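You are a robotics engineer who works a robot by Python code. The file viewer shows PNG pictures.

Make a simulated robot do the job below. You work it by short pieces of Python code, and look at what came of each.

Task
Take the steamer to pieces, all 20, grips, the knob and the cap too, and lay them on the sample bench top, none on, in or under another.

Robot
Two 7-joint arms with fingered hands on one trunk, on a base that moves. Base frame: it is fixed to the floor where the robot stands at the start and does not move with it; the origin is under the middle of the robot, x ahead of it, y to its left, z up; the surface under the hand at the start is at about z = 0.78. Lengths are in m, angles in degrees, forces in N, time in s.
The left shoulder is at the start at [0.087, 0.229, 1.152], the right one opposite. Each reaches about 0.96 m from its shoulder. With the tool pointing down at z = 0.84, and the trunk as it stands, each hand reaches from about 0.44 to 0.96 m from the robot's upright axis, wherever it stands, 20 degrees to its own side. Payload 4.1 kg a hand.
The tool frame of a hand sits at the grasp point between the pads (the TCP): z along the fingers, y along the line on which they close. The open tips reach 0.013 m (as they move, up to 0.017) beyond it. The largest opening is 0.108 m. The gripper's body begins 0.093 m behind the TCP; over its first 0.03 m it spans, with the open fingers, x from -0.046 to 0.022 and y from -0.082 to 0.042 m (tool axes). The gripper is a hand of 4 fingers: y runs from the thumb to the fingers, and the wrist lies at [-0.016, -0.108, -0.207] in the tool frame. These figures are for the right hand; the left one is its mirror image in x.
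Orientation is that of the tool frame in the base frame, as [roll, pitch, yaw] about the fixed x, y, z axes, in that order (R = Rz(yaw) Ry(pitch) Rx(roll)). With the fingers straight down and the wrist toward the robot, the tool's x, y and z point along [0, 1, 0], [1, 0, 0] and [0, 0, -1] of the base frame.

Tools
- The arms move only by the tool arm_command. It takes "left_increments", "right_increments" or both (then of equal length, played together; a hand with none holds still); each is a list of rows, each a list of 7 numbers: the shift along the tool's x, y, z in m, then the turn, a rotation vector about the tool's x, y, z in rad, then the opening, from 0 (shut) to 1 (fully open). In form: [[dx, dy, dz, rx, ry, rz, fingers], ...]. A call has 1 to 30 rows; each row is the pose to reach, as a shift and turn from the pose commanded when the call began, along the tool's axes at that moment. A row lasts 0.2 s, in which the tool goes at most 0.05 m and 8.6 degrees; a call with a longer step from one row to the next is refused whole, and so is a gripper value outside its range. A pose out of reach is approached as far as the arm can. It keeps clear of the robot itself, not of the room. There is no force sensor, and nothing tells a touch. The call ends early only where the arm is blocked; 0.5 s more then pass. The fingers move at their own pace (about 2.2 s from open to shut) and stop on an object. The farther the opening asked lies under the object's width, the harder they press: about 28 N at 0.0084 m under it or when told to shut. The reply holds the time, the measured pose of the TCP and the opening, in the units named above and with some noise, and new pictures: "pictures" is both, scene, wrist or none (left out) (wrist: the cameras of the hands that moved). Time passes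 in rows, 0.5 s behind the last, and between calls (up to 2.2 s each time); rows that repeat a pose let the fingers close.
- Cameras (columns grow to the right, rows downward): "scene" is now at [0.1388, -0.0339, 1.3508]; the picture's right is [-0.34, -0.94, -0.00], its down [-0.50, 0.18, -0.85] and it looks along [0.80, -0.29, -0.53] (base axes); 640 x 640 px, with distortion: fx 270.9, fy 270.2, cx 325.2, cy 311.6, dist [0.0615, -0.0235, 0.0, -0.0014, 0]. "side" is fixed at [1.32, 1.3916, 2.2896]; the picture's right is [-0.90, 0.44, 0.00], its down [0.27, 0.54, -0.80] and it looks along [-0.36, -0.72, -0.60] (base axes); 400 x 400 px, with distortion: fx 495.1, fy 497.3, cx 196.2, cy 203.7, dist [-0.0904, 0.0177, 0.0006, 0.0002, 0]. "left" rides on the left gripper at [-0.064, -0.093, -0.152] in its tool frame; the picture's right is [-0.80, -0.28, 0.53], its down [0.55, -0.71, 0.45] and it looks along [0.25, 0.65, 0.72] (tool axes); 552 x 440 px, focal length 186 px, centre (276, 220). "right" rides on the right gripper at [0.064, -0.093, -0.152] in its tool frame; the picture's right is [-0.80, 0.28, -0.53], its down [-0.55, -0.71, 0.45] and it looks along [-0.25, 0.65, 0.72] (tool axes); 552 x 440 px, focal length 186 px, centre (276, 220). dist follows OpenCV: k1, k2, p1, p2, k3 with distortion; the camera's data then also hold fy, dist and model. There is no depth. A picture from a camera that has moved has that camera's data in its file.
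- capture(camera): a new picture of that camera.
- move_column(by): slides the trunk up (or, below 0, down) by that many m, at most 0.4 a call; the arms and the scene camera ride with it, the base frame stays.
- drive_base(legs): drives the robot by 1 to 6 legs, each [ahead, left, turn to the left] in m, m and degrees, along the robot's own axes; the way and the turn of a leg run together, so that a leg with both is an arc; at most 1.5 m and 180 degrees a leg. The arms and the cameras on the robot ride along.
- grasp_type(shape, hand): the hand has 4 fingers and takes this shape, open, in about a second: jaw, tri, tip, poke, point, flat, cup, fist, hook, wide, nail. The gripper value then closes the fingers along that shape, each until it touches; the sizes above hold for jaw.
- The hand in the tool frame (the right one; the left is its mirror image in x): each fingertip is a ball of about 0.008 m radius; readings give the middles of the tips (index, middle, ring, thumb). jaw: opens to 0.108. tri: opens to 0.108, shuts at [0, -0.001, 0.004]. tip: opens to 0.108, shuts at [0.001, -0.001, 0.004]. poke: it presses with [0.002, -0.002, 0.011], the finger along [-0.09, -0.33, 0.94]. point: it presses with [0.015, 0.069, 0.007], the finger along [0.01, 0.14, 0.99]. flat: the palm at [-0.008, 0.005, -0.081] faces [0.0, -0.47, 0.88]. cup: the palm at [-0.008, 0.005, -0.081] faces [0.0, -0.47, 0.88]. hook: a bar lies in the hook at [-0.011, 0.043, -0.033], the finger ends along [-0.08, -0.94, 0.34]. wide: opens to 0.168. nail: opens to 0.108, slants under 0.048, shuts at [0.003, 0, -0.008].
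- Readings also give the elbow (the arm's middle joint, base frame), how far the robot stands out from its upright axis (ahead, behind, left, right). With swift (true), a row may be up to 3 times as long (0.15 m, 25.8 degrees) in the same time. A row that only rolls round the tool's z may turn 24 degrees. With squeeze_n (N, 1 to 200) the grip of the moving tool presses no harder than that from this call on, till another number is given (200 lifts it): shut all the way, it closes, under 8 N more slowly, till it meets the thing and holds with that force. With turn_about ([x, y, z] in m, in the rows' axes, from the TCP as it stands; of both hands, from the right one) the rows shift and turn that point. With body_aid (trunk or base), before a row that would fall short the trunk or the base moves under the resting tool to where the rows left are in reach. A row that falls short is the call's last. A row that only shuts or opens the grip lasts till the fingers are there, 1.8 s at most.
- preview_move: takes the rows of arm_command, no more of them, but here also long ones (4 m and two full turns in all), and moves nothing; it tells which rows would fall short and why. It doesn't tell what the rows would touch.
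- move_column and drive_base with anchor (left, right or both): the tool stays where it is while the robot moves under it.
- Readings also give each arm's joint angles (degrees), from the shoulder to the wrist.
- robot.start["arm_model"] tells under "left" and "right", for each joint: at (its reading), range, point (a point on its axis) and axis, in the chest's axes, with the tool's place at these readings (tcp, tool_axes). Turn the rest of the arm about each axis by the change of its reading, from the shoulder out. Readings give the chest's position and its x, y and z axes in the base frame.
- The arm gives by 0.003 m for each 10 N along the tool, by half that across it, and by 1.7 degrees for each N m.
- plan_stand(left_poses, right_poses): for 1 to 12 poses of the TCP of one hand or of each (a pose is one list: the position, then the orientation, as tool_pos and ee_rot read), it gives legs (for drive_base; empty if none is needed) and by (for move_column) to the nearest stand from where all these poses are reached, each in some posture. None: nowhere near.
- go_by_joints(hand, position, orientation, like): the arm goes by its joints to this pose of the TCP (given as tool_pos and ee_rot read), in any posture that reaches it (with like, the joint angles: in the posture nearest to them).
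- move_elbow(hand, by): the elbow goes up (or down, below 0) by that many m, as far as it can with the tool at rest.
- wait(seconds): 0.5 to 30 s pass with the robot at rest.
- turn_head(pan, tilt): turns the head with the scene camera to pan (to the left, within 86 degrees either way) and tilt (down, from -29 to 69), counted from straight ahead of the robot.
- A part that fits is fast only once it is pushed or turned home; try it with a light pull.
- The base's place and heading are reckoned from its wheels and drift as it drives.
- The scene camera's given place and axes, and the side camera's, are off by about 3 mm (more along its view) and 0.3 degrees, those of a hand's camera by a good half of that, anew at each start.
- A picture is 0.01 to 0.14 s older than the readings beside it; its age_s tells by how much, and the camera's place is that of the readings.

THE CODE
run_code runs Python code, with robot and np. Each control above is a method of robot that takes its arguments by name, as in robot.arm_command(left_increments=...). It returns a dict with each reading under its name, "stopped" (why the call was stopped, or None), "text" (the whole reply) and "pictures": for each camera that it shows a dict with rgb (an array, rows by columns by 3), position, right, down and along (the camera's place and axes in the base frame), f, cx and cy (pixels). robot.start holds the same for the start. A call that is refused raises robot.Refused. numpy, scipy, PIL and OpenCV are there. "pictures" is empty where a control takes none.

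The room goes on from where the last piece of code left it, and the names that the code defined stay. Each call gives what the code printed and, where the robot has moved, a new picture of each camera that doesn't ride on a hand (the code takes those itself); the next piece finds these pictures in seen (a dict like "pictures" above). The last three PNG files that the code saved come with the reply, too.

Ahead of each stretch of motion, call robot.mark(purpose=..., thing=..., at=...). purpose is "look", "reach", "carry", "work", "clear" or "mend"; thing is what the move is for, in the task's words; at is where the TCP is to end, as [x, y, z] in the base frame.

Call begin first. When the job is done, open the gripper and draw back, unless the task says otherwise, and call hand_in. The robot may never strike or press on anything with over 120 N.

Request:
begin()

```text
The code runs in /workdir/runs/start0.
t: 0.0
left_tool_pos: [0.6799, -0.102, 1.3284]
left_ee_rot: [-179.9, -0.1, 90.1]
left_width: 0.1076
left_shape: jaw
left_fingertips: [[-0.009, 0.0607, 0.0044], [0.0099, 0.0616, 0.0037], [0.0283, 0.0621, -0.0002], [0.0074, -0.0608, 0.0016]]
left_joint angles: [127.4, 20.3, -69.1, 31.2, -96.3, 93.5, -141.7]
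left_elbow: [0.3868, 0.1452, 1.3788]
right_tool_pos: [0.4191, -0.5215, 1.2804]
right_ee_rot: [-179.8, 0.0, 90.0]
right_width: 0.108
right_shape: jaw
right_fingertips: [[0.0086, 0.061, 0.0037], [-0.0109, 0.0618, 0.0045], [-0.0281, 0.0617, 0.0004], [-0.007, -0.0611, 0.0017]]
right_joint angles: [7.2, 103.2, 47.4, 107.3, 104.9, -102.5, 28.9]
right_elbow: [0.0936, -0.6063, 1.2336]
trunk travel left (down, up): [-0.625, 0.315]
robot x, y, heading: [0.0025, 0.0008, 0.1]
stands out: [0.76, 0.289, 0.303, 0.683]
chest position: [0.0043, -0.0021, 1.1182]
chest axes: [[1.0, 0.0, -0.0033], [0.0, 1.0, 0.0025], [0.0033, -0.0025, 1.0]]
head pan, tilt: [-19.8, 31.7]
at 0 s; pictures: scene, side
```

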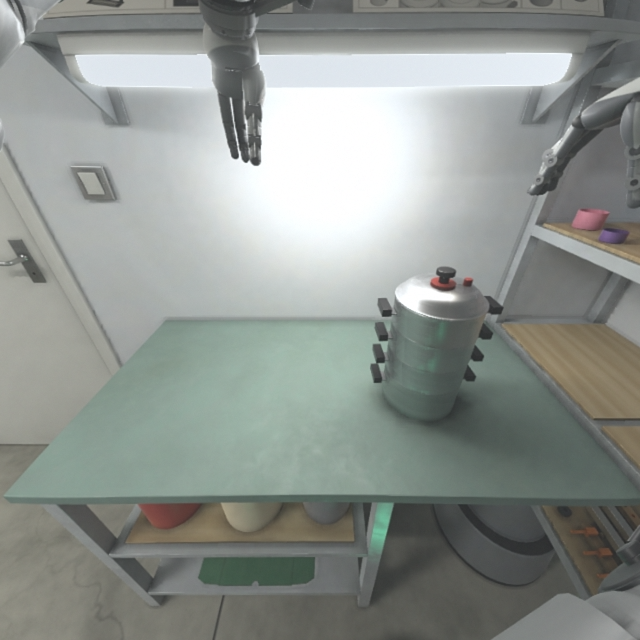

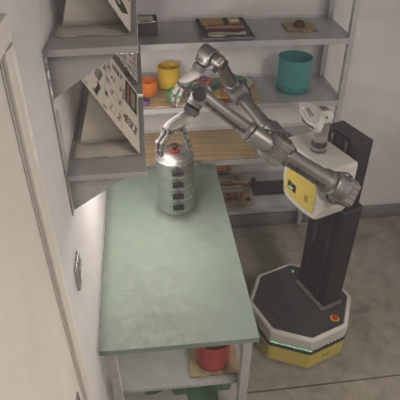

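```python
import numpy as np, cv2, json
from PIL import Image
s=robot.start
print(s.keys())
for k,v in s.items():
    if k not in ('pictures',): print(k, v)
for k,p in s['pictures'].items():
    print(k,{a:b for a,b in p.items() if a!='rgb'})
def crop(p,x0,y0,x1,y1,z,name):
    im=Image.fromarray(p['rgb'] if isinstance(p,dict) else p).crop((x0,y0,x1,y1)).resize((int((x1-x0)*z),int((y1-y0)*z)),Image.BICUBIC); im.save(name)
crop(s['pictures']['scene'],350,245,530,435,5,'a.png')
crop(s['pictures']['side'],140,125,220,225,9,'b.png')
```

```text
dict_keys(['stopped', 'text', 't', 'left_tool_pos', 'left_ee_rot', 'left_width', 'left_shape', 'left_fingertips', 'left_joint angles', 'left_elbow', 'right_tool_pos', 'right_ee_rot', 'right_width', 'right_shape', 'right_fingertips', 'right_joint angles', 'right_elbow', 'trunk travel left (down, up)', 'robot x, y, heading', 'stands out', 'chest position', 'chest axes', 'head pan, tilt', 'pictures', 'arm_model'])
stopped None
text t: 0.0
left_tool_pos: [0.6799, -0.102, 1.3284]
left_ee_rot: [-179.9, -0.1, 90.1]
left_width: 0.1076
left_shape: jaw
left_fingertips: [[-0.009, 0.0607, 0.0044], [0.0099, 0.0616, 0.0037], [0.0283, 0.0621, -0.0002], [0.0074, -0.0608, 0.0016]]
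left_joint angles: [127.4, 20.3, -69.1, 31.2, -96.3, 93.5, -141.7]
left_elbow: [0.3868, 0.1452, 1.3788]
right_tool_pos: [0.4191, -0.5215, 1.2804]
right_ee_rot: [-179.8, 0.0, 90.0]
right_width: 0.108
right_shape: jaw
right_fingertips: [[0.0086, 0.061, 0.0037], [-0.0109, 0.0618, 0.0045], [-0.0281, 0.0617, 0.0004], [-0.007, -0.0611, 0.0017]]
right_joint angles: [7.2, 103.2, 47.4, 107.3, 104.9, -102.5, 28.9]
right_elbow: [0.0936, -0.6063, 1.2336]
trunk travel left (down, up): [-0.625, 0.315]
robot x, y, heading: [0.0025, 0.0008, 0.1]
stands out: [0.76, 0.289, 0.303, 0.683]
chest position: [0.0043, -0.0021, 1.1182]
chest axes: [[1.0, 0.0, -0.0033], [0.0, 1.0, 0.0025], [0.0033, -0.0025, 1.0]]
head pan, tilt: [-19.8, 31.7]
t 0.0
left_tool_pos [0.6799, -0.102, 1.3284]
left_ee_rot [-179.9, -0.1, 90.1]
left_width 0.1076
left_shape jaw
left_fingertips [[-0.009, 0.0607, 0.0044], [0.0099, 0.0616, 0.0037], [0.0283, 0.0621, -0.0002], [0.0074, -0.0608, 0.0016]]
left_joint angles [127.4, 20.3, -69.1, 31.2, -96.3, 93.5, -141.7]
left_elbow [0.3868, 0.1452, 1.3788]
right_tool_pos [0.4191, -0.5215, 1.2804]
right_ee_rot [-179.8, 0.0, 90.0]
right_width 0.108
right_shape jaw
right_fingertips [[0.0086, 0.061, 0.0037], [-0.0109, 0.0618, 0.0045], [-0.0281, 0.0617, 0.0004], [-0.007, -0.0611, 0.0017]]
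right_joint angles [7.2, 103.2, 47.4, 107.3, 104.9, -102.5, 28.9]
right_elbow [0.0936, -0.6063, 1.2336]
trunk travel left (down, up) [-0.625, 0.315]
robot x, y, heading [0.0025, 0.0008, 0.1]
stands out [0.76, 0.289, 0.303, 0.683]
chest position [0.0043, -0.0021, 1.1182]
chest axes [[1.0, 0.0, -0.0033], [0.0, 1.0, 0.0025], [0.0033, -0.0025, 1.0]]
head pan, tilt [-19.8, 31.7]
arm_model {'left': {'at': [127.36, 20.35, -69.14, 31.16, -96.25, 93.46, -141.72], 'range': [[-66.0, 170.0], [-23.0, 147.0], [-147.0, 147.0], [2.0, 144.0], [-164.0, 164.0], [-115.0, 115.0], [-172.0, 172.0]], 'point': [[0.0663, 0.1685, 0.0001], [0.0835, 0.2318, 0.0334], [0.1744, 0.2175, 0.1021], [0.3811, 0.1529, 0.2632], [0.4607, 0.1124, 0.3278], [0.5603, -0.0772, 0.4215], [0.5936, -0.0774, 0.3777]], 'axis': [[0.001, -0.9561, -0.2931], [-0.6094, -0.233, 0.7579], [-0.7916, 0.125, -0.5981], [0.5853, -0.1258, -0.801], [-0.5867, 0.6162, -0.5255], [0.4926, 0.7865, 0.3724], [-0.6062, 0.0031, 0.7953]], 'slides': [False, False, False, False, False, False, False], 'tcp': [0.6696, -0.0942, 0.2152], 'tool_axes': [[-0.0001, 1.0, -0.004], [1.0, 0.0002, 0.0055], [0.0055, -0.004, -1.0]]}, 'right': {'at': [7.19, 103.19, 47.37, 107.32, 104.93, -102.5, 28.86], 'range': [[-66.0, 170.0], [-23.0, 147.0], [-147.0, 147.0], [2.0, 144.0], [-164.0, 164.0], [-115.0, 115.0], [-172.0, 172.0]], 'point': [[0.0663, -0.1628, 0.0009], [0.069, -0.2364, 0.0013], [0.0699, -0.3481, 0.0278], [0.0903, -0.6028, 0.1148], [0.1539, -0.5802, 0.2019], [0.3021, -0.5308, 0.3758], [0.3355, -0.5309, 0.3321]], 'axis': [[-0.001, -0.9546, 0.2979], [-0.9917, -0.0373, -0.1228], [0.008, -0.9729, 0.2311], [-0.8165, 0.1271, 0.5632], [0.5488, 0.4741, 0.6885], [0.3838, -0.8746, 0.2964], [0.6063, -0.0034, -0.7952]], 'slides': [False, False, False, False, False, False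, False], 'tcp': [0.4115, -0.5154, 0.1694], 'tool_axes': [[0.0002, 1.0, -0.0042], [1.0, -0.0001, 0.0056], [0.0056, -0.0042, -1.0]]}}
scene {'position': array([ 0.1388, -0.0339,  1.3508]), 'right': array([-0.3394, -0.9407, -0.0013]), 'down': array([-0.4972,  0.1805, -0.8487]), 'along': array([ 0.7985, -0.2874, -0.5289]), 'f': 270.9, 'cx': 325.2, 'cy': 311.6, 'fy': 270.2, 'dist': array([ 0.0615, -0.0235,  0.    , -0.0014,  0.    ]), 'model': 'radial', 'age_s': 0.027}
right {'position': array([ 0.326 , -0.4578,  1.4329]), 'right': array([ 0.2825, -0.7984,  0.5318]), 'down': array([-0.707 , -0.548 , -0.4471]), 'along': array([ 0.6484, -0.2496, -0.7192]), 'f': 186.4, 'cx': 276.0, 'cy': 220.0, 'age_s': 0.026}
left {'position': array([ 0.5857, -0.1656,  1.4799]), 'right': array([-0.2836, -0.7977, -0.5322]), 'down': array([-0.7061,  0.5493, -0.447 ]), 'along': array([ 0.6489,  0.249 , -0.719 ]), 'f': 186.4, 'cx': 276.0, 'cy': 220.0, 'age_s': 0.02}
side {'position': array([1.32  , 1.3916, 2.2896]), 'right': array([-0.8961,  0.4439,  0.    ]), 'down': array([ 0.2663,  0.5375, -0.8001]), 'along': array([-0.3552, -0.717 , -0.5999]), 'f': 495.1, 'cx': 196.2, 'cy': 203.7, 'fy': 497.3, 'dist': array([-0.0904,  0.0177,  0.0006,  0.0002,  0.    ]), 'model': 'radial', 'age_s': 0.092}
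at 0 s; pictures: a.png, b.png
```

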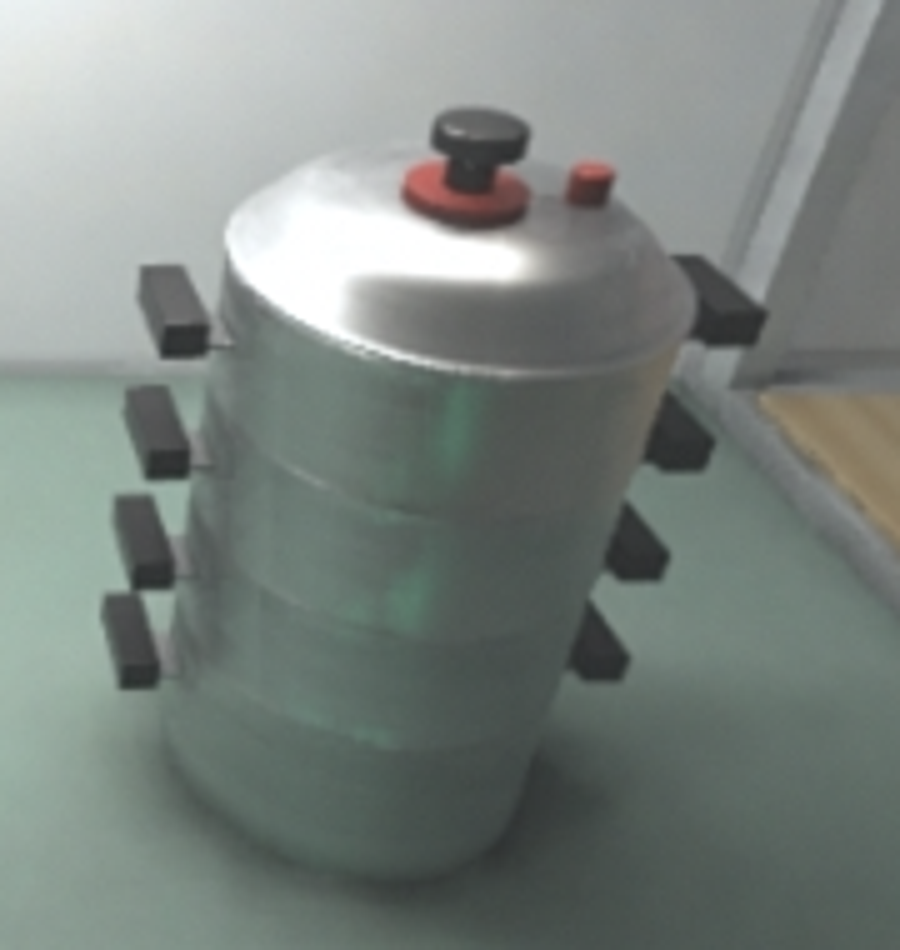

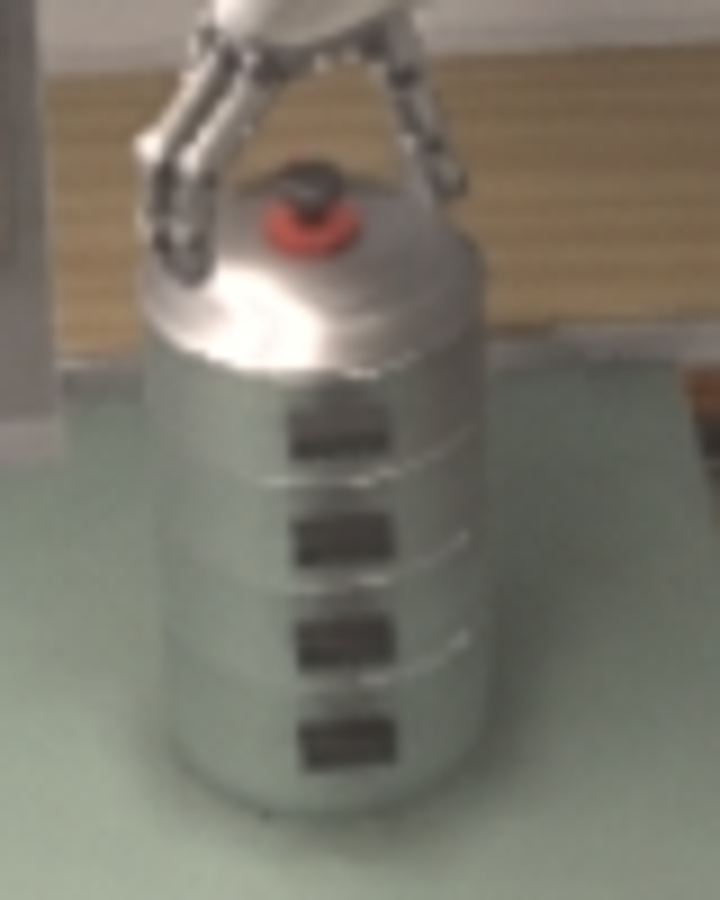

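```python
crop(s['pictures']['right'],0,0,552,440,2,'a.png')
crop(s['pictures']['left'],0,0,552,440,2,'b.png')
crop(s['pictures']['side'],0,0,400,400,2.5,'c.png')
```

```text
at 0 s; pictures: a.png, b.png, c.png
```

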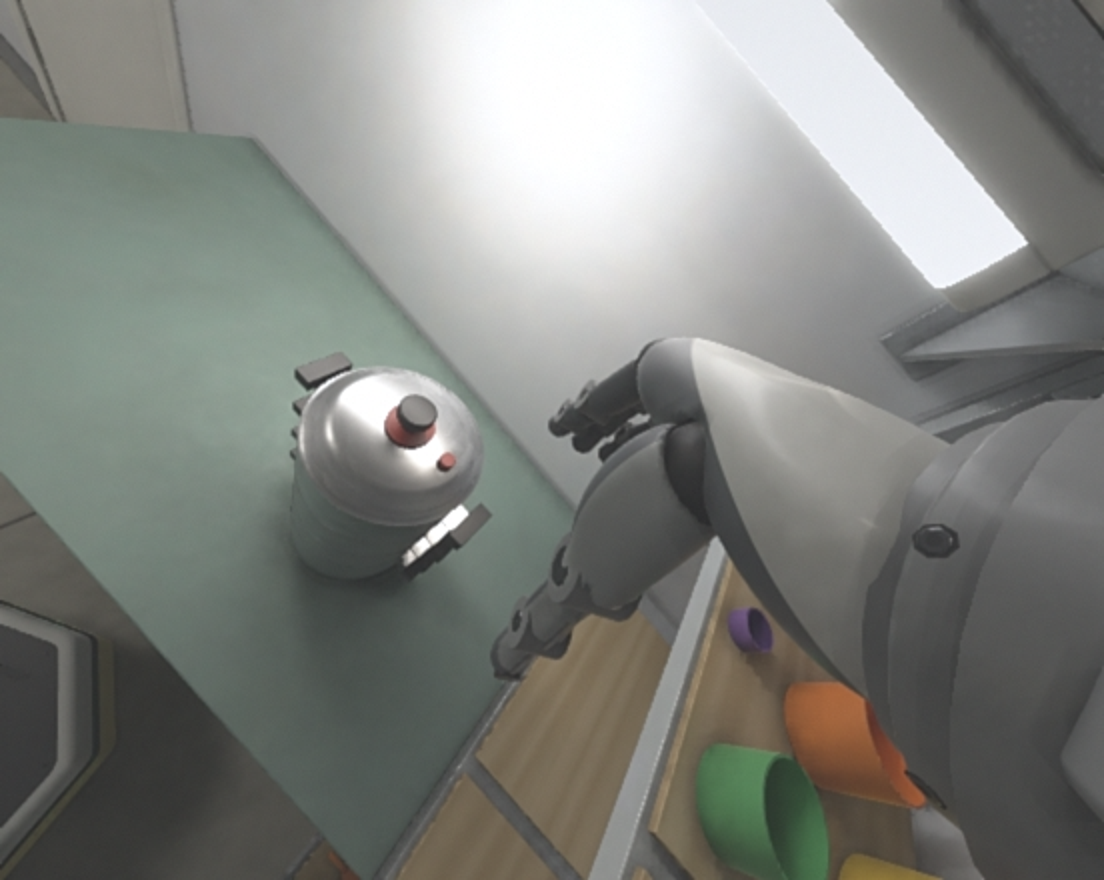

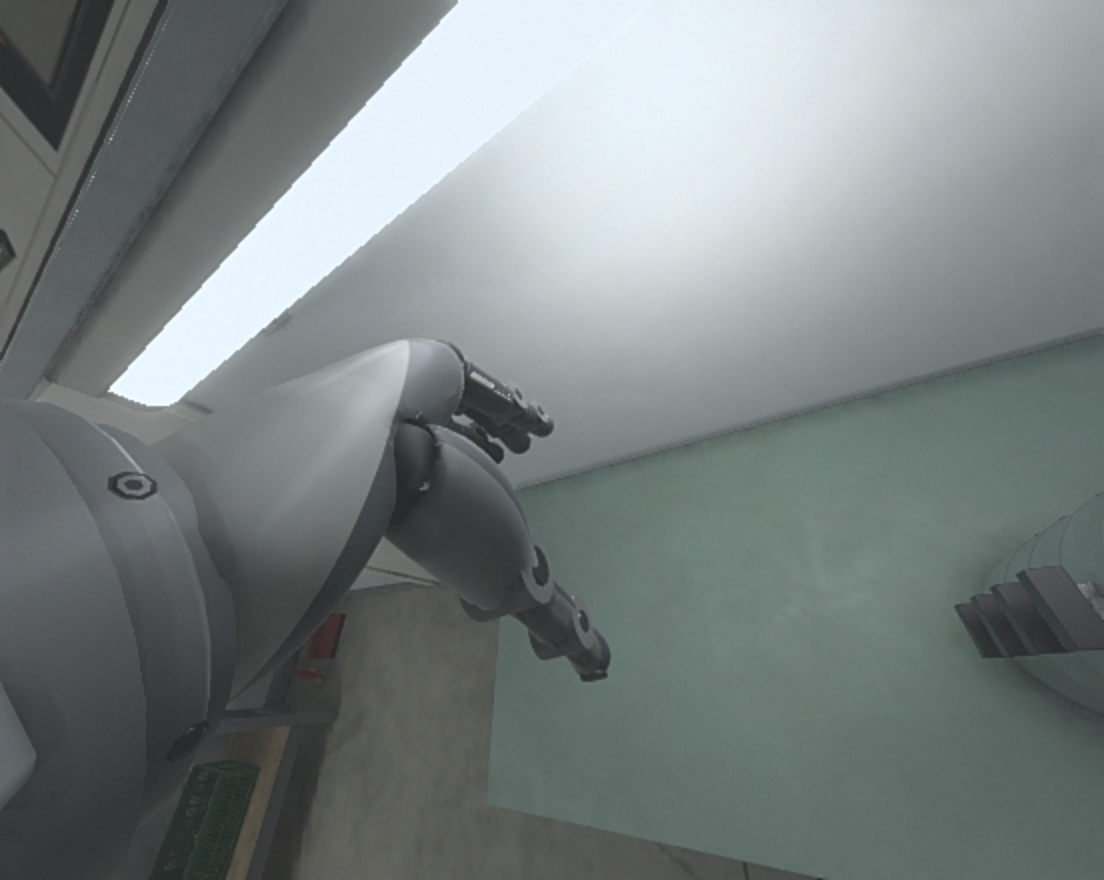

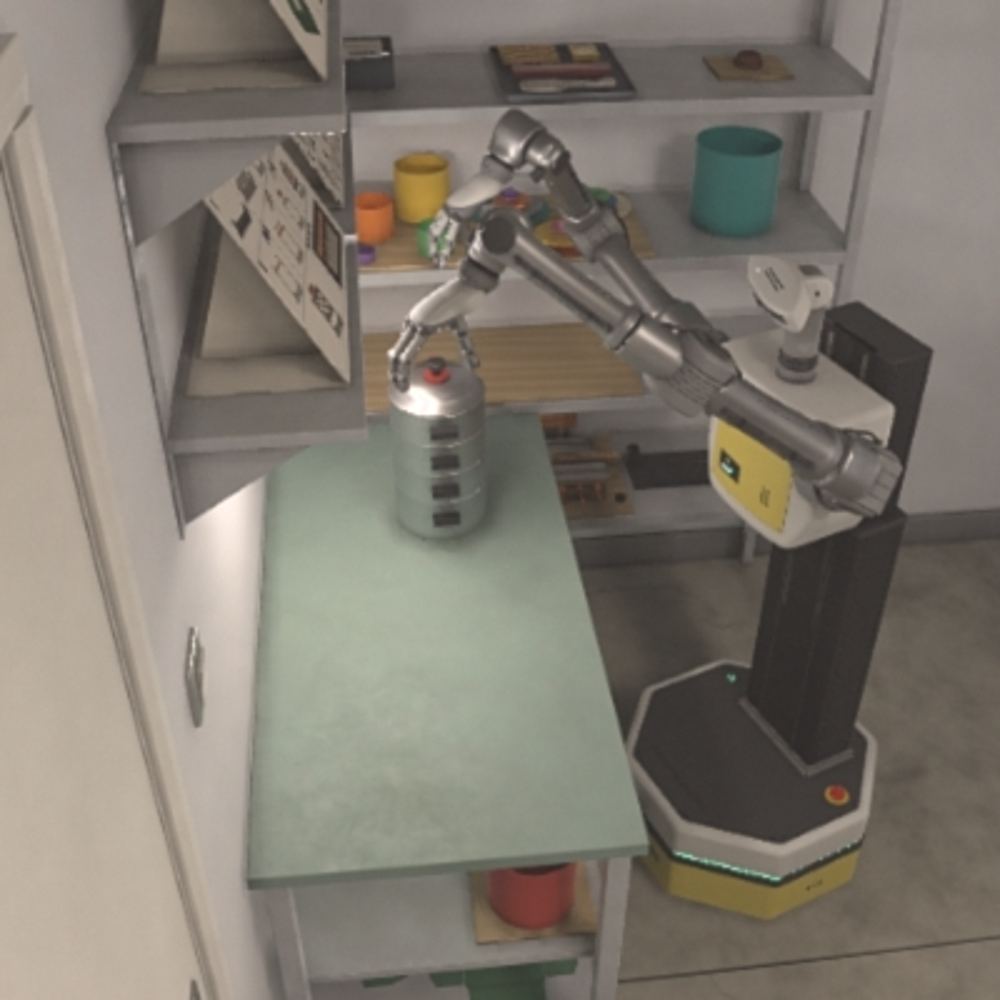

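```python
from scipy.spatial.transform import Rotation as Rot
from scipy.optimize import least_squares
np.set_printoptions(precision=4,suppress=True,linewidth=150)
def KD(p):
    K=np.array([[p['f'],0,p['cx']],[0,p.get('fy',p['f']),p['cy']],[0,0,1.]])
    D=np.array(p['dist'],float) if 'dist' in p else np.zeros(5)
    return K,D
def RC(p):
    M=np.array([p['right'],p['down'],p['along']],float)
    U,_,V=np.linalg.svd(M); return U@V
def ray(p,u,v):
    K,D=KD(p)
    x=cv2.undistortPointsIter(np.array([[[u,v]]],float),K,D,None,None,(cv2.TERM_CRITERIA_COUNT|cv2.TERM_CRITERIA_EPS,50,1e-9))[0,0]
    d=RC(p).T@np.array([x[0],x[1],1]); return np.array(p['position'],float),d/np.linalg.norm(d)
def onz(p,u,v,z):
    o,d=ray(p,u,v); return o+d*(z-o[2])/d[2]
def proj(p,P):
    P=np.atleast_2d(np.array(P,float)); K,D=KD(p)
    X=(P-p['position'])@RC(p).T
    uv,_=cv2.projectPoints(X,np.zeros(3),np.zeros(3),K,D); return uv[:,0,:]
def tri(*obs):
    A=np.zeros((3,3));b=np.zeros(3)
    for p,u,v in obs:
        o,d=ray(p,u,v); M=np.eye(3)-np.outer(d,d); A+=M;b+=M@o
    X=np.linalg.solve(A,b)
    return X,[np.round(proj(p,X)[0]-[u,v],1) for p,u,v in obs]
P0=s['pictures']; sc,sd,rc,lc=P0['scene'],P0['side'],P0['right'],P0['left']
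print('front left',tri((sc,5,497),(sd,646/2.5,846/2.5),(lc,488/2,804/2)))
print('back left',tri((sc,166,320),(sd,248/2.5,880/2.5),(rc,254/2,137/2)))
for n,(u,v) in dict(fl=(5,497),bl=(166,320),fr=(639,499),br=(484,320),r2=(635,490)).items(): print(n,onz(sc,u,v,0.78))
print(onz(sd,539/2.5,416/2.5,0.78))
print('knob top',tri((sc,350+481/5,245+126/5),(sd,140+312/9,125+178/9),(rc,417/2,412/2)))
print('cap top',tri((sc,350+593/5,245+171/5),(rc,447/2,461/2)))
crop(rc,135,165,255,300,8,'a.png')
crop(lc,460,235,552,365,8,'b.png')
```

```text
front left (array([0.5899, 0.4416, 0.778 ]), [array([-1., -0.]), array([-0.4,  0.1]), array([0.3, 0.3])])
back left (array([1.1487, 0.2352, 0.7817]), [array([-0.5, -0.5]), array([-1.1, -0.5]), array([-1.1,  0.8])])
fl [0.5877 0.438  0.78  ]
bl [1.1472 0.2339 0.78  ]
fr [ 0.1822 -0.6685  0.78  ]
br [ 0.7423 -0.8813  0.78  ]
r2 [ 0.1949 -0.6804  0.78  ]
[ 0.1726 -0.6776  0.78  ]
knob top (array([ 0.5283, -0.4299,  1.1369]), [array([ 1.4, -1.1]), array([0. , 0.6]), array([-0.3, -0.4])])
cap top (array([ 0.5157, -0.4776,  1.1127]), [array([0.1, 0.1]), array([ 0. , -0.1])])
at 0 s; pictures: a.png, b.png
```

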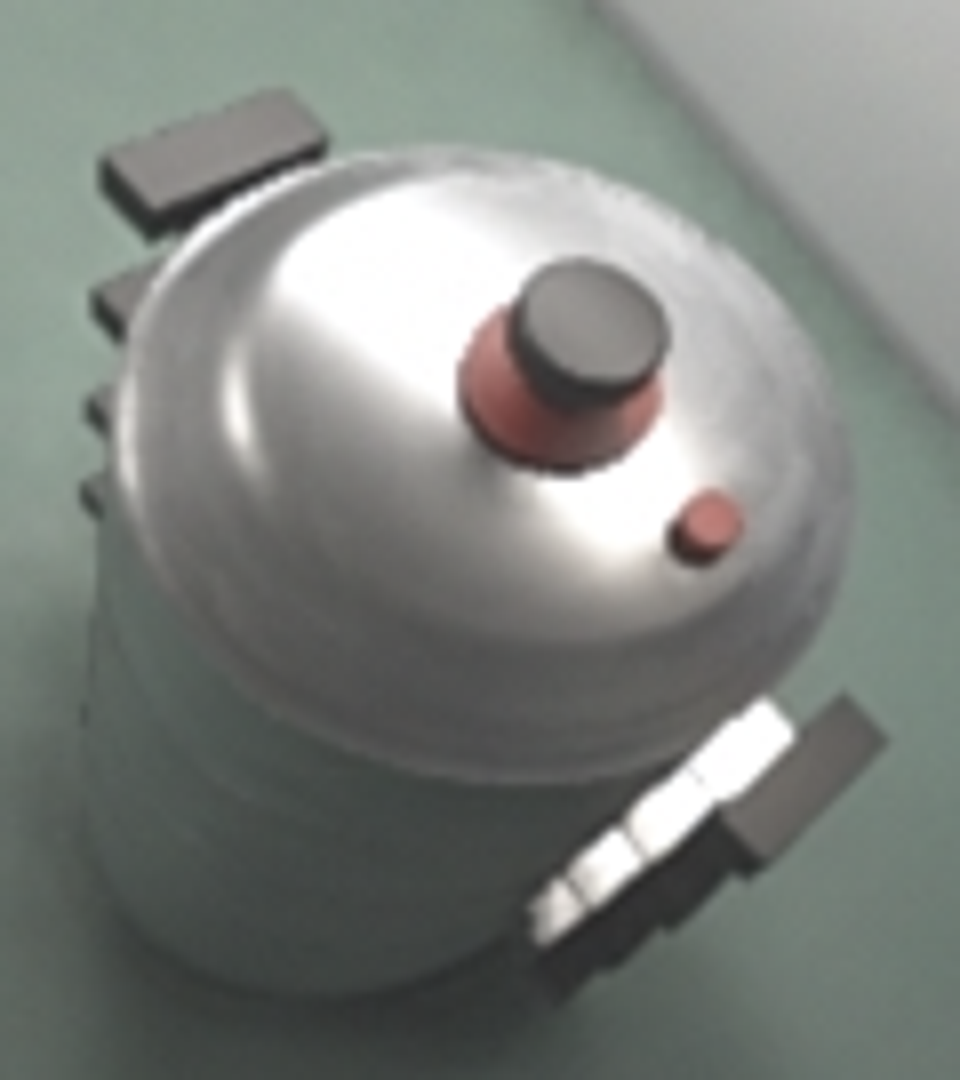

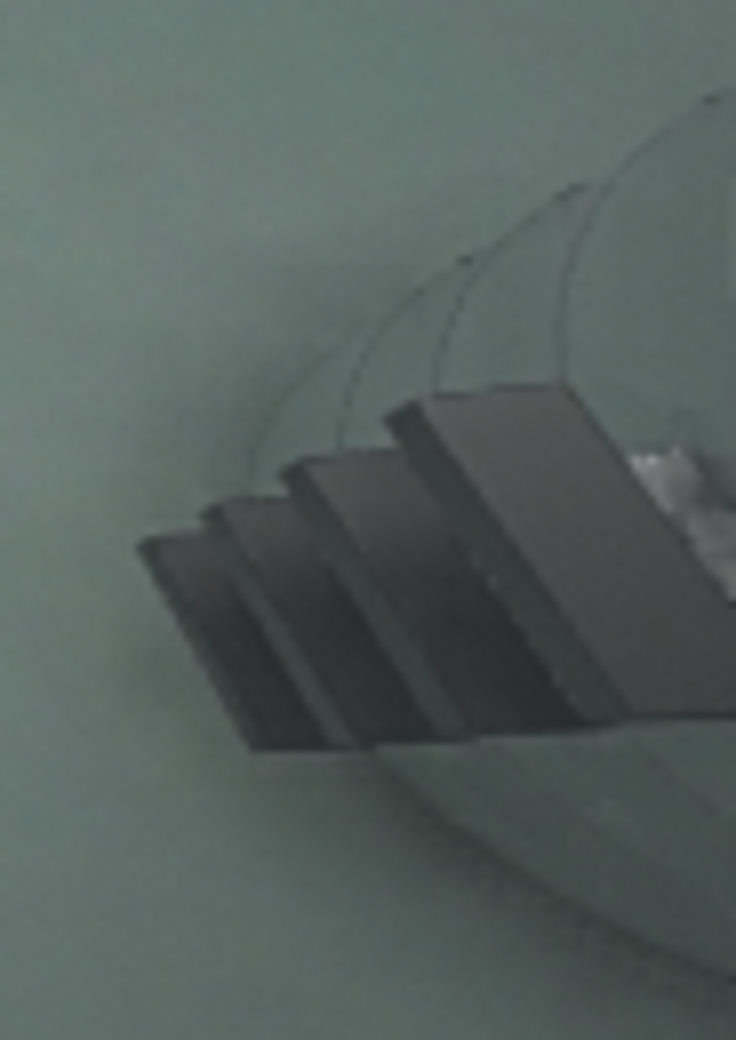

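```python
S=lambda x,y:(sc,350+x/5,245+y/5)
Rr=lambda x,y:(rc,135+x/8,165+y/8)
Ll=lambda x,y:(lc,460+x/8,235+y/8)
Sd=lambda x,y:(sd,140+x/9,125+y/9)
th=np.radians(-20.1); Uv=np.array([np.cos(th),np.sin(th),0]); Vv=np.array([-np.sin(th),np.cos(th),0]); Zv=np.array([0,0,1.])
def B(P): P=np.array(P); return np.array([P@Uv,P@Vv,P[2]])
def W(u,v,z): return u*Uv+v*Vv+z*Zv
for n,o in dict(Lfo=[S(139,266),Rr(285,88),Ll(420,398)],Lfi=[S(184,265),Rr(330,138),Ll(567,381)],Lno=[S(163,327),Rr(100,160),Ll(628,718)],Lni=[S(209,324),Rr(150,213)],
   Lnob=[S(163,358),Rr(99,183),Ll(590,727)],
   Rfo=[S(700,255),Rr(888,738)],Rno=[S(768,312),Rr(762,868)],Rni=[S(712,315),Rr(720,822)],
   L2fo=[S(124,387),Ll(303,457)],L3fo=[S(113,496),Ll(222,499)],L4fo=[S(102,596),Ll(152,537)]).items():
    X,e=tri(*o); print(n,X,B(X),e)
def fitcircle(obs,x0,fixz=None):
    def f(x):
        z=x[2] if fixz is None else fixz
        return [ (np.linalg.norm(onz(p,u,v,z)[:2]-x[:2])-x[3]) for p,u,v in obs]
    r=least_squares(f,x0); return r.x,np.round(r.fun*1000,1)
print('lid rim',fitcircle([S(224,245),S(260,300),S(350,350),S(480,373),S(600,365),S(670,335),S(696,295),Rr(115,440),Rr(180,245),Rr(450,143),Rr(700,225),Rr(855,490),Rr(790,670),Rr(540,785),Rr(270,715),Rr(160,580)],[0.528,-0.43,1.06,0.1]))
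print('bottom',fitcircle([S(190,790),S(280,855),S(390,880),S(480,850),Rr(150,935),Rr(300,1000),Rr(450,965),Sd(320,812),Sd(220,785),Sd(440,780)],[0.528,-0.43,0.78,0.1],0.783))
print('knob top',fitcircle([Rr(518,320),Rr(585,258),Rr(667,325),Rr(600,385),Rr(540,368),Rr(645,280),S(433,124),S(529,128),S(481,107),S(481,144)],[0.528,-0.43,1.137,0.02]))
print('disc top',fitcircle([Rr(458,380),Rr(555,466),Rr(663,400),Rr(490,440),Rr(485,325),S(404,186),S(529,196),S(470,218),S(430,165)],[0.528,-0.43,1.11,0.025]))
```

```text
Lfo [ 0.5966 -0.3222  1.0564] [ 0.671  -0.0975  1.0564] [array([-0.4,  0. ]), array([0.5, 0. ]), array([0.9, 0.6])]
Lfi [ 0.5904 -0.3401  1.0568] [ 0.6714 -0.1165  1.0568] [array([-0.9,  0. ]), array([0.7, 0.1]), array([1.7, 0.9])]
Lno [ 0.5481 -0.306   1.0553] [ 0.6199 -0.099   1.0553] [array([-0.6,  0.3]), array([ 0.6, -0.2]), array([1.8, 0.8])]
Lni [ 0.5399 -0.3239  1.0584] [ 0.6183 -0.1186  1.0584] [array([0. , 0.1]), array([ 0. , -0.1])]
Lnob [ 0.5477 -0.3058  1.042 ] [ 0.6194 -0.099   1.042 ] [array([-1.3, -0.4]), array([0.2, 0.7]), array([2. , 0.4])]
Rfo [ 0.5175 -0.5545  1.0596] [ 0.6766 -0.3429  1.0596] [array([-0.5, -0.3]), array([-0.1,  0.6])]
Rno [ 0.4688 -0.5383  1.0606] [ 0.6252 -0.3444  1.0606] [array([-0.2, -0.1]), array([-0. ,  0.2])]
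Rni [ 0.4776 -0.5232  1.056 ] [ 0.6283 -0.3272  1.056 ] [array([0.7, 0.4]), array([ 0.1, -0.8])]
L2fo [ 0.5977 -0.3228  0.9902] [ 0.6723 -0.0977  0.9902] [array([-0.2,  0.1]), array([ 0.5, -0. ])]
L3fo [ 0.5979 -0.324   0.9242] [ 0.6729 -0.0988  0.9242] [array([-0.2,  0. ]), array([ 0.3, -0. ])]
L4fo [ 0.5975 -0.3235  0.858 ] [ 0.6722 -0.0984  0.858 ] [array([-0.3,  0. ]), array([ 0.5, -0. ])]
lid rim (array([ 0.5339, -0.43  ,  1.0729,  0.0908]), array([-1.3,  0.9,  3.4, -0.6, -3.1, -2. ,  3. , -1.4,  0.4,  0.4, -0.3, -0.8, -0.2,  1.2,  1.9, -1.6]))
bottom (array([ 0.5225, -0.4324,  0.7481,  0.0794]), array([ 9.9,  2.7, -0.4, -1. , -1.2, -0.3,  2.1, -6.1,  0. , -5.6]))
knob top (array([ 0.5327, -0.4305,  1.1334,  0.0179]), array([-1.2, -0.7, -1. , -1.4,  0.5,  0.3, -0.1,  0.3,  1.5,  1.8]))
disc top (array([ 0.5328, -0.4316,  1.1042,  0.0241]), array([ 0.4, -1.4, -0.4,  0.3, -1. , -0.8,  0.3,  1.5,  1.2]))
at 0 s; pictures: none, as the robot has not moved
```

```python
X,e=tri((sc,531,227),(rc,713/2,545/2)); print('cup shelf corner',B(X),e)
def onv(p,u,v,vv):
    o,d=ray(p,u,v); t=(vv-o@Vv)/(d@Vv); return B(o+t*d)
def onu(p,u,v,uu):
    o,d=ray(p,u,v); t=(uu-o@Uv)/(d@Uv); return B(o+t*d)
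print('post foot', B(onz(sd,748/2.5,562/2.5,0)))
for vv in (-0.6,-0.65,-0.7):
    print(vv,[onv(sd,a/2.5,b/2.5,vv) for a,b in [(848,250),(360,270),(875,97),(360,105),(370,405),(640,397)]], onv(sc,531,227,vv),onv(sc,639,268,vv),onv(rc,713/2,545/2,vv),onv(rc,598/2,870/2,vv))
print('lamp',tri((sc,570,55),(rc,1028/2,245/2)), B(tri((sc,570,55),(rc,1028/2,245/2))[0]))
print('bracket',B(tri((sc,535,122),(rc,895/2,360/2))[0]))
print('shelf front', onv(sd,362/2.5,435/2.5,0.55),onv(sd,362/2.5,435/2.5,0.45), onv(sd,170/2.5,450/2.5,0.55), onu(sd,170/2.5,450/2.5,1.02),onu(sd,185/2.5,530/2.5,1.02))
r=robot.preview_move(right_increments=[[0.05,0.05,0.1,0,0,0,1]])
print(r)
print(robot.plan_stand(left_poses=[list(W(0.648,-0.108,1.05))+[180,0,70]],right_poses=[list(W(0.648,-0.336,1.05))+[180,0,70]]))
```

```text
cup shelf corner [ 0.8446 -0.5284  1.1543] [array([12.8,  3.2]), array([ -2.8, -11.5])]
post foot [-0.2932 -0.9383  0.    ]
-0.6 [array([-0.2774, -0.6   ,  1.1457]), array([ 0.7755, -0.6   ,  1.1502]), array([-0.2783, -0.6   ,  1.4819]), array([ 0.7552, -0.6   ,  1.4971]), array([ 0.7732, -0.6   ,  0.8209]), array([ 0.159 , -0.6   ,  0.8005])] [ 0.9908 -0.6     1.1235] [ 0.6595 -0.6     1.1306] [ 0.9053 -0.6     1.0903] [ 0.5256 -0.6     1.0914]
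-0.65 [array([-0.2994, -0.65  ,  1.1214]), array([ 0.7758, -0.65  ,  1.126 ]), array([-0.3004, -0.65  ,  1.4648]), array([ 0.755 , -0.65  ,  1.4803]), array([ 0.7735, -0.65  ,  0.7898]), array([ 0.1462, -0.65  ,  0.769 ])] [ 1.0597 -0.65    1.1051] [ 0.7015 -0.65    1.1127] [ 0.9836 -0.65    1.0296] [ 0.5366 -0.65    1.0308]
-0.7 [array([-0.3214, -0.7   ,  1.0972]), array([ 0.7761, -0.7   ,  1.1019]), array([-0.3224, -0.7   ,  1.4476]), array([ 0.7549, -0.7   ,  1.4636]), array([ 0.7737, -0.7   ,  0.7587]), array([ 0.1335, -0.7   ,  0.7374])] [ 1.1286 -0.7     1.0866] [ 0.7436 -0.7     1.0948] [ 1.0619 -0.7     0.9689] [ 0.5476 -0.7     0.9703]
lamp (array([ 0.6076, -0.6584,  1.4724]), [array([ 0. , -0.1]), array([-0.1,  0.1])]) [ 0.7969 -0.4095  1.4724]
bracket [ 0.9715 -0.4941  1.3809]
shelf front [0.779  0.55   1.4964] [0.7805 0.45   1.4308] [1.0011 0.55   1.4923] [1.02   0.4544 1.4293] [1.02   0.4529 1.3026]
{'stopped': None, 'text': 'every row is in reach\nright fingertips at the last pose, as now bent (base frame): [[0.53, -0.462, 1.179], [0.531, -0.481, 1.179], [0.531, -0.499, 1.183], [0.408, -0.478, 1.181]]', 'every row is in reach': '', 'right fingertips at the last pose, as now bent (base frame)': [[0.53, -0.462, 1.179], [0.531, -0.481, 1.179], [0.531, -0.499, 1.183], [0.408, -0.478, 1.181]], 'pictures': {}}
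{'stopped': None, 'text': 'legs: [[0.0, -0.075, 0.0]]\nby: 0.0', 'legs': [[0.0, -0.075, 0.0]], 'by': 0.0, 'pictures': {}}
at 0 s; pictures: scene, side
```

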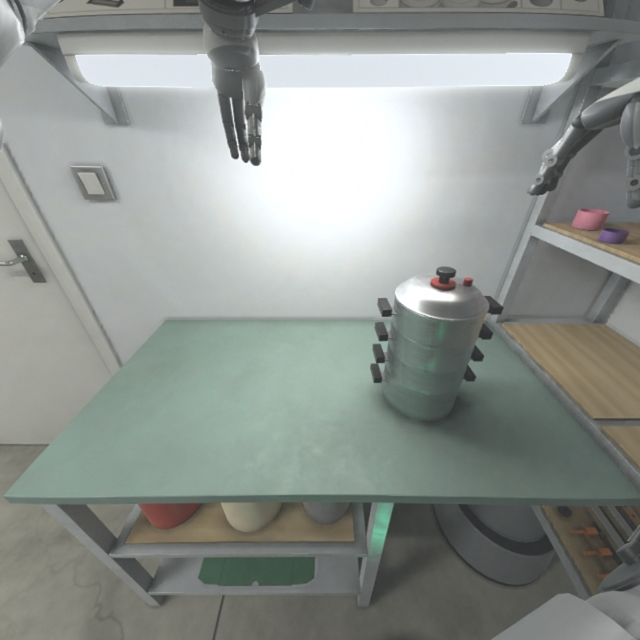

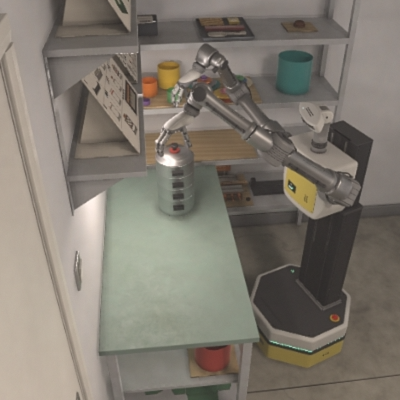

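```python
AM=s['arm_model']
def fk_chest(hand,q):
    m=AM[hand]; R=np.eye(3); t=np.zeros(3); pts=[]; axs=[]
    for i in range(7):
        p=np.array(m['point'][i]); a=np.array(m['axis'][i]); a=a/np.linalg.norm(a)
        pts.append(R@p+t); axs.append(R@a)
        Ri=Rot.from_rotvec(a*np.radians(q[i]-m['at'][i])).as_matrix()
        t=R@(p-Ri@p)+t; R=R@Ri
    T=np.array(m['tool_axes']).T; U_,_,V_=np.linalg.svd(T); T=U_@V_
    return R@np.array(m['tcp'])+t, R@T, np.array(pts), np.array(axs)
def chest_of(x,y,hd,z):
    return np.array([x,y,z]), Rot.from_euler('z',hd,degrees=True).as_matrix()
def fk(hand,q,ch):
    p,R,pts,axs=fk_chest(hand,q); c,C=ch
    return C@p+c, C@R, pts@C.T+c, axs@C.T
def ik(hand,p,R,ch,q0,it=60,center=0.0):
    q=np.array(q0,float); lim=np.array(AM[hand]['range']); lo=lim[:,0]+3; hi=lim[:,1]-3
    for k in range(it):
        pp,RR,pts,axs=fk(hand,q,ch)
        e=np.r_[p-pp,0.3*Rot.from_matrix(R@RR.T).as_rotvec()]
        if np.linalg.norm(e)<2e-4 and (center==0 or k>it/2): break
        J=np.r_[np.cross(axs,pp-pts).T,0.3*axs.T]
        w=np.ones(7)
        for _ in range(2):
            Jw=J*w; Ji=Jw.T@np.linalg.inv(Jw@Jw.T+1e-4*np.eye(6))
            dq=w*(Ji@e)
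            if center:
                g=-center*((q-(lo+hi)/2)/((hi-lo)/2))**3
                dq+=w*(g-Ji@(Jw@g))
            bl=((q<=lo+1e-6)&(dq<0))|((q>=hi-1e-6)&(dq>0))
            if not bl.any(): break
            w[bl]=0
        n=np.abs(dq).max()
        if n>0.3: dq*=0.3/n
        q=np.clip(q+np.degrees(dq),lo,hi)
    pp,RR,pts,axs=fk(hand,q,ch)
    return q,np.linalg.norm(p-pp),np.degrees(np.linalg.norm(Rot.from_matrix(R@RR.T).as_rotvec())),pts
def Rdown(yaw):  # yaw: direction of tool y from the bench's depth axis, to the left
    return Rot.from_euler('xyz',[180,0,90-20.1+yaw],degrees=True).as_matrix()
ch0=(np.array(s['chest position']),np.array(s['chest axes']).T)
for h in ('left','right'):
    p,R,pts,axs=fk(h,s[h+'_joint angles'],ch0); print(h,p,s[h+'_tool_pos']); print(np.array([B(x) for x in pts]))
rng=np.random.default_rng(0)
def allsol(hand,p,R,ch,n=25):
    lim=np.array(AM[hand]['range']); out=[]
    for i in range(n):
        q,e,er,pts=ik(hand,p,R,ch,rng.uniform(lim[:,0],lim[:,1]),80,0.3)
        if e<0.003 and er<1 and not any(np.abs(q-o[0]).max()<12 for o in out): out.append((q,pts))
    return out
for hd,dz in ((-20.1,0),(-20.1,0.25),(-35,0.25)):
    ch=chest_of(0,0,hd,1.118+dz); print('---',hd,dz)
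    for h,v in (('left',-0.108),('right',-0.336)):
        for z in (1.05,0.85):
            for q,pts in allsol(h,W(0.648,v,z),Rdown(0),ch,12): print(h,z,np.round(q),B(pts[3]))
```

```text
left [ 0.674  -0.0975  1.3311] [0.6799, -0.102, 1.3284]
[[0.0091 0.1805 1.1185]
 [0.0036 0.2458 1.1519]
 [0.0942 0.2634 1.2203]
 [0.3111 0.2733 1.3806]
 [0.4    0.2624 1.4449]
 [0.5588 0.1181 1.5377]
 [0.59   0.1294 1.4938]]
right [ 0.4163 -0.518   1.2853] [0.4191, -0.5215, 1.2804]
[[ 0.123  -0.1306  1.1185]
 [ 0.1508 -0.1988  1.1187]
 [ 0.1901 -0.3034  1.1449]
 [ 0.2971 -0.5357  1.2313]
 [ 0.3494 -0.4927  1.3183]
 [ 0.4722 -0.3957  1.4919]
 [ 0.5034 -0.3843  1.4482]]
--- -20.1 0
left 1.05 [ 115.   27.  -91.   74.  -95.   71. -106.] [0.4324 0.2171 1.3129]
left 0.85 [ 78.  19. -80.  95.  42. -86.  95.] [0.4644 0.2418 1.0597]
left 0.85 [ 68.  14. -67.  93.  31. -94.  84.] [0.4435 0.2285 0.9894]
left 0.85 [ 101.   19.  -99.   76. -112.   62.  -91.] [0.4644 0.1951 1.2065]
right 1.05 [-45. 143.  41. 110.  89. -37.  61.] [ 0.2357 -0.476   1.36  ]
right 1.05 [ 82.  84. -71. 118.  73. -67.  59.] [ 0.267  -0.5589  1.2256]
right 1.05 [ 71.  81. -56. 117.  71. -73.  57.] [ 0.2758 -0.5617  1.1895]
right 0.85 [ 54.  75. -67. 116.  46. -58.  68.] [ 0.276  -0.5655  1.1029]
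right 0.85 [ 96. -18. 125. 116. 140.  75.  88.] [ 0.4172 -0.0363  1.0992]
right 0.85 [  75.   77.  -84.   97. -113.   45. -130.] [ 0.3003 -0.5485  1.1772]
right 0.85 [ 64. -20.  83. 114. 152.  95. 113.] [ 0.379  -0.0771  0.9375]
--- -20.1 0.25
left 1.05 [ 72.  17. -80.  92.  35. -84.  93.] [0.4532 0.2384 1.2661]
left 1.05 [  98.   16. -102.   74. -115.   59.  -88.] [0.4668 0.1836 1.428 ]
left 1.05 [  40.  -16.  -11.   88.  161.   93. -158.] [0.309  0.1004 1.0978]
left 1.05 [ 59.  10. -63.  89.  21. -92.  78.] [0.4154 0.2163 1.1835]
left 0.85 [ 43.  -1. -63.  62.   2. -68.  74.] [0.3328 0.1735 1.091 ]
left 0.85 [  79.    3. -107.   52. -128.   49.  -87.] [0.4429 0.1412 1.2744]
right 1.05 [ 28.  52. -30. 112.  35. -76.  45.] [ 0.2512 -0.515   1.174 ]
right 1.05 [  71.   74.  -85.   95. -118.   42. -126.] [ 0.3107 -0.5436  1.4032]
right 1.05 [ 43.  69. -58. 113.  39. -60.  64.] [ 0.2691 -0.5585  1.2887]
right 0.85 [ 24.  47. -49.  90.  21. -48.  53.] [ 0.2373 -0.4888  1.1316]
right 0.85 [  53.   58.  -82.   77. -137.   31. -120.] [ 0.3332 -0.5053  1.2697]
right 0.85 [  16.   14.   16.   81. -161.   63.  165.] [ 0.2061 -0.3345  1.0235]
right 0.85 [ 59. -20.  90.  81. -23. -60. -62.] [ 0.3634 -0.0861  1.1593]
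--- -35 0.25
left 1.05 [  36.    4.  -32.   98.   -7. -103.   53.] [0.3675 0.1332 1.0739]
left 1.05 [  94.   36. -101.   90. -121.   66.  -78.] [0.5267 0.1886 1.4354]
left 1.05 [ 62.  34. -73. 106.  31. -93.  97.] [0.5009 0.2468 1.2419]
left 1.05 [  33.   -6.   -3.  103.  161.  100. -160.] [0.3312 0.0926 1.062 ]
left 1.05 [  46.   21.  -51.  103.   14. -102.   76.] [0.4413 0.2093 1.1347]
left 0.85 [ 32.  12. -52.  78.  -3. -76.  74.] [0.3576 0.1925 1.057 ]
left 0.85 [  76.   23. -106.   71. -136.   56.  -73.] [0.513  0.145  1.2904]
left 0.85 [  22.   -5.   -7.   83.  161.   72. -150.] [0.2804 0.1255 1.0254]
right 1.05 [ 46.  39. -46. 100.  36. -72.  43.] [ 0.2394 -0.4982  1.1853]
right 1.05 [  81.   52.  -91.   82. -111.   40. -134.] [ 0.2905 -0.5237  1.3939]
right 0.85 [  70.   37. -102.   61. -121.   23. -126.] [ 0.3244 -0.4648  1.2841]
right 0.85 [ 34.  25. -46.  76.  22. -52.  34.] [ 0.2092 -0.4247  1.0924]
right 0.85 [ 46.  36. -73.  77.  27. -42.  58.] [ 0.2416 -0.478   1.1636]
at 0 s; pictures: none, as the robot has not moved
```

```python
for a,b in [(627,760),(640,690),(725,662),(690,838),(875,770)]:
    print([np.round(onz(sd,a/2.5,b/2.5,z),3) for z in (0.2,0.25)])
print('leg',onv(sd,620/2.5,900/2.5,0.57), B(onz(sc,364,606,0)),B(onz(sc,152,606,0)))
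def Rt(yaw=0,roll=0,pitch=0):
    # roll>0: wrist leans to the left ; pitch>0: wrist leans back (toward -y of tool)
    R=Rdown(yaw)
    return R@Rot.from_euler('y',-roll,degrees=True).as_matrix()@Rot.from_euler('x',-pitch,degrees=True).as_matrix()
print(B(Rt(0,30,0)@[0,0,-1]),B(Rt(0,0,30)@[0,0,-1]))
def track(hand,q,poses,ch,center=0.05):
    out=[]
    p0,R0,_,_=fk(hand,q,ch)
    for p,R in poses:
        n=int(max(np.linalg.norm(p-p0)/0.04,np.linalg.norm(Rot.from_matrix(R@R0.T).as_rotvec())/0.15))+1
        rv=Rot.from_matrix(R@R0.T).as_rotvec()
        for i in range(1,n+1):
            q,e,er,pts=ik(hand,p0+(p-p0)*i/n,Rot.from_rotvec(rv*i/n).as_matrix()@R0,ch,q,10,center)
        out.append((np.round(q),round(e,3),round(er,1),np.round(B(pts[3]),2))); p0,R0=p,R
    return out
for (bu,bv,hd,dz) in [(0.05,0.06,-20.1,0.12)]:
    c=W(bu,bv,0); ch=chest_of(c[0],c[1],hd,1.118+dz)
    for name,q0 in (('flip',s['left_joint angles']),('nat',[70,30,-60,90,40,-90,80])):
        print(name)
        ps=[(W(0.648,-0.222,1.13),Rt(0,25)),(W(0.648,-0.108,1.05),Rt(0,10)),(W(0.648,-0.108,0.85),Rt(0,10)),(W(0.86,0.16,0.84),Rt(0,10)),(W(0.8,0.45,0.84),Rt(0,10)),(W(0.55,0.45,0.84),Rt(0,10)),(W(0.5,0.1,0.8),Rt(0,0))]
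        for o in track('left',q0,ps,ch): print(o)
    print('right')
    ps=[(W(0.648,-0.272,1.11),Rt(0,-25)),(W(0.648,-0.336,1.05),Rt(0,-10)),(W(0.648,-0.336,0.85),Rt(0,-10)),(W(0.86,-0.06,0.84),Rt(0,-10)),(W(0.8,0.22,0.84),Rt(0,-10)),(W(0.55,0.22,0.84),Rt(0,-10)),(W(0.5,-0.1,0.8),Rt(0,0)),(W(0.5,-0.47,0.8),Rt(-20,0)),(W(0.88,-0.22,0.8),Rt(0,0))]
    for o in track('right',s['right_joint angles'],ps,ch): print(o)
```

```text
[array([ 0.222, -0.141,  0.2  ]), array([ 0.248, -0.105,  0.25 ])]
[array([ 0.081, -0.314,  0.2  ]), array([ 0.111, -0.273,  0.25 ])]
[array([-0.154, -0.302,  0.2  ]), array([-0.119, -0.261,  0.25 ])]
[array([0.216, 0.103, 0.2  ]), array([0.242, 0.134, 0.25 ])]
[array([-0.256,  0.134,  0.2  ]), array([-0.218,  0.164,  0.25 ])]
leg [0.4183 0.57   0.5806] [ 0.4225 -0.1138  0.    ] [0.421  0.6026 0.    ]
[-0.     0.5    0.866] [-0.5   -0.     0.866]
flip
(array([ 110.,   14.,  -85.,   72., -106.,   57.,  -80.]), np.float64(0.0), np.float64(0.0), array([0.49, 0.2 , 1.38]))
(array([ 109.,   20.,  -94.,   83., -108.,   61.,  -82.]), np.float64(0.0), np.float64(0.0), array([0.5 , 0.25, 1.38]))
(array([  93.,    9., -103.,   75., -126.,   54.,  -71.]), np.float64(0.0), np.float64(0.0), array([0.51, 0.21, 1.25]))
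(array([  77.,   31.,  -96.,   46.,  -96.,   30., -135.]), np.float64(0.0), np.float64(0.0), array([0.51, 0.38, 1.19]))
(array([  54.,   60.,  -69.,   59.,  -90.,   32., -169.]), np.float64(0.004), np.float64(1.3), array([0.39, 0.57, 1.15]))
(array([  39.,   88.,  -69.,  110., -129.,   26., -120.]), np.float64(0.0), np.float64(0.0), array([0.24, 0.67, 1.24]))
(array([  52.,   34.,  -76.,  120., -159.,   93.,  -88.]), np.float64(0.0), np.float64(0.0), array([0.43, 0.45, 1.06]))
nat
(array([ 86.,   7., -65.,  91.,  43., -83., 107.]), np.float64(0.0), np.float64(0.0), array([0.51, 0.21, 1.22]))
(array([ 83.,  18., -74., 103.,  45., -89., 104.]), np.float64(0.0), np.float64(0.0), array([0.52, 0.28, 1.21]))
(array([ 66.,  12., -86.,  90.,  26., -76., 106.]), np.float64(0.0), np.float64(0.0), array([0.48, 0.28, 1.08]))
(array([ 61.,  30., -71.,  68.,  41., -48.,  67.]), np.float64(0.0), np.float64(0.0), array([0.47, 0.4 , 1.1 ]))
(array([ 47.,  58., -62.,  80.,  58., -38.,  43.]), np.float64(0.0), np.float64(0.0), array([0.37, 0.58, 1.13]))
(array([ 10.,  81., -47., 123.,  25., -38.,  73.]), np.float64(0.0), np.float64(0.0), array([0.17, 0.67, 1.16]))
(array([ 23.,  25., -69., 123.,  -6., -98.,  76.]), np.float64(0.0), np.float64(0.0), array([0.29, 0.42, 0.91]))
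right
(array([-42., 136.,  26., 118., 102., -10.,  55.]), np.float64(0.0), np.float64(0.0), array([ 0.25, -0.45,  1.46]))
(array([-51., 134.,  24., 115.,  62., -14.,  79.]), np.float64(0.0), np.float64(0.0), array([ 0.26, -0.47,  1.44]))
(array([-63., 144.,  12., 106., -23., -11., 169.]), np.float64(0.095), np.float64(9.3), array([ 0.32, -0.44,  1.42]))
(array([-63., 144.,  29., 112., -22., -17., 169.]), np.float64(0.306), np.float64(13.4), array([ 0.32, -0.43,  1.42]))
(array([-63., 144.,  39., 125., -17., -20., 169.]), np.float64(0.426), np.float64(22.6), array([ 0.33, -0.43,  1.42]))
(array([-63., 144.,  33., 141., -18., -31., 169.]), np.float64(0.34), np.float64(23.4), array([ 0.32, -0.43,  1.42]))
(array([-63., 144.,  10., 133., -34., -31., 169.]), np.float64(0.168), np.float64(15.7), array([ 0.32, -0.44,  1.42]))
(array([-63., 136.,  -6., 113., -27., -25., 169.]), np.float64(0.079), np.float64(2.5), array([ 0.27, -0.48,  1.4 ]))
(array([-63., 144.,  21., 104., -30., -16., 169.]), np.float64(0.294), np.float64(13.1), array([ 0.32, -0.43,  1.42]))
at 0 s; pictures: none, as the robot has not moved
```

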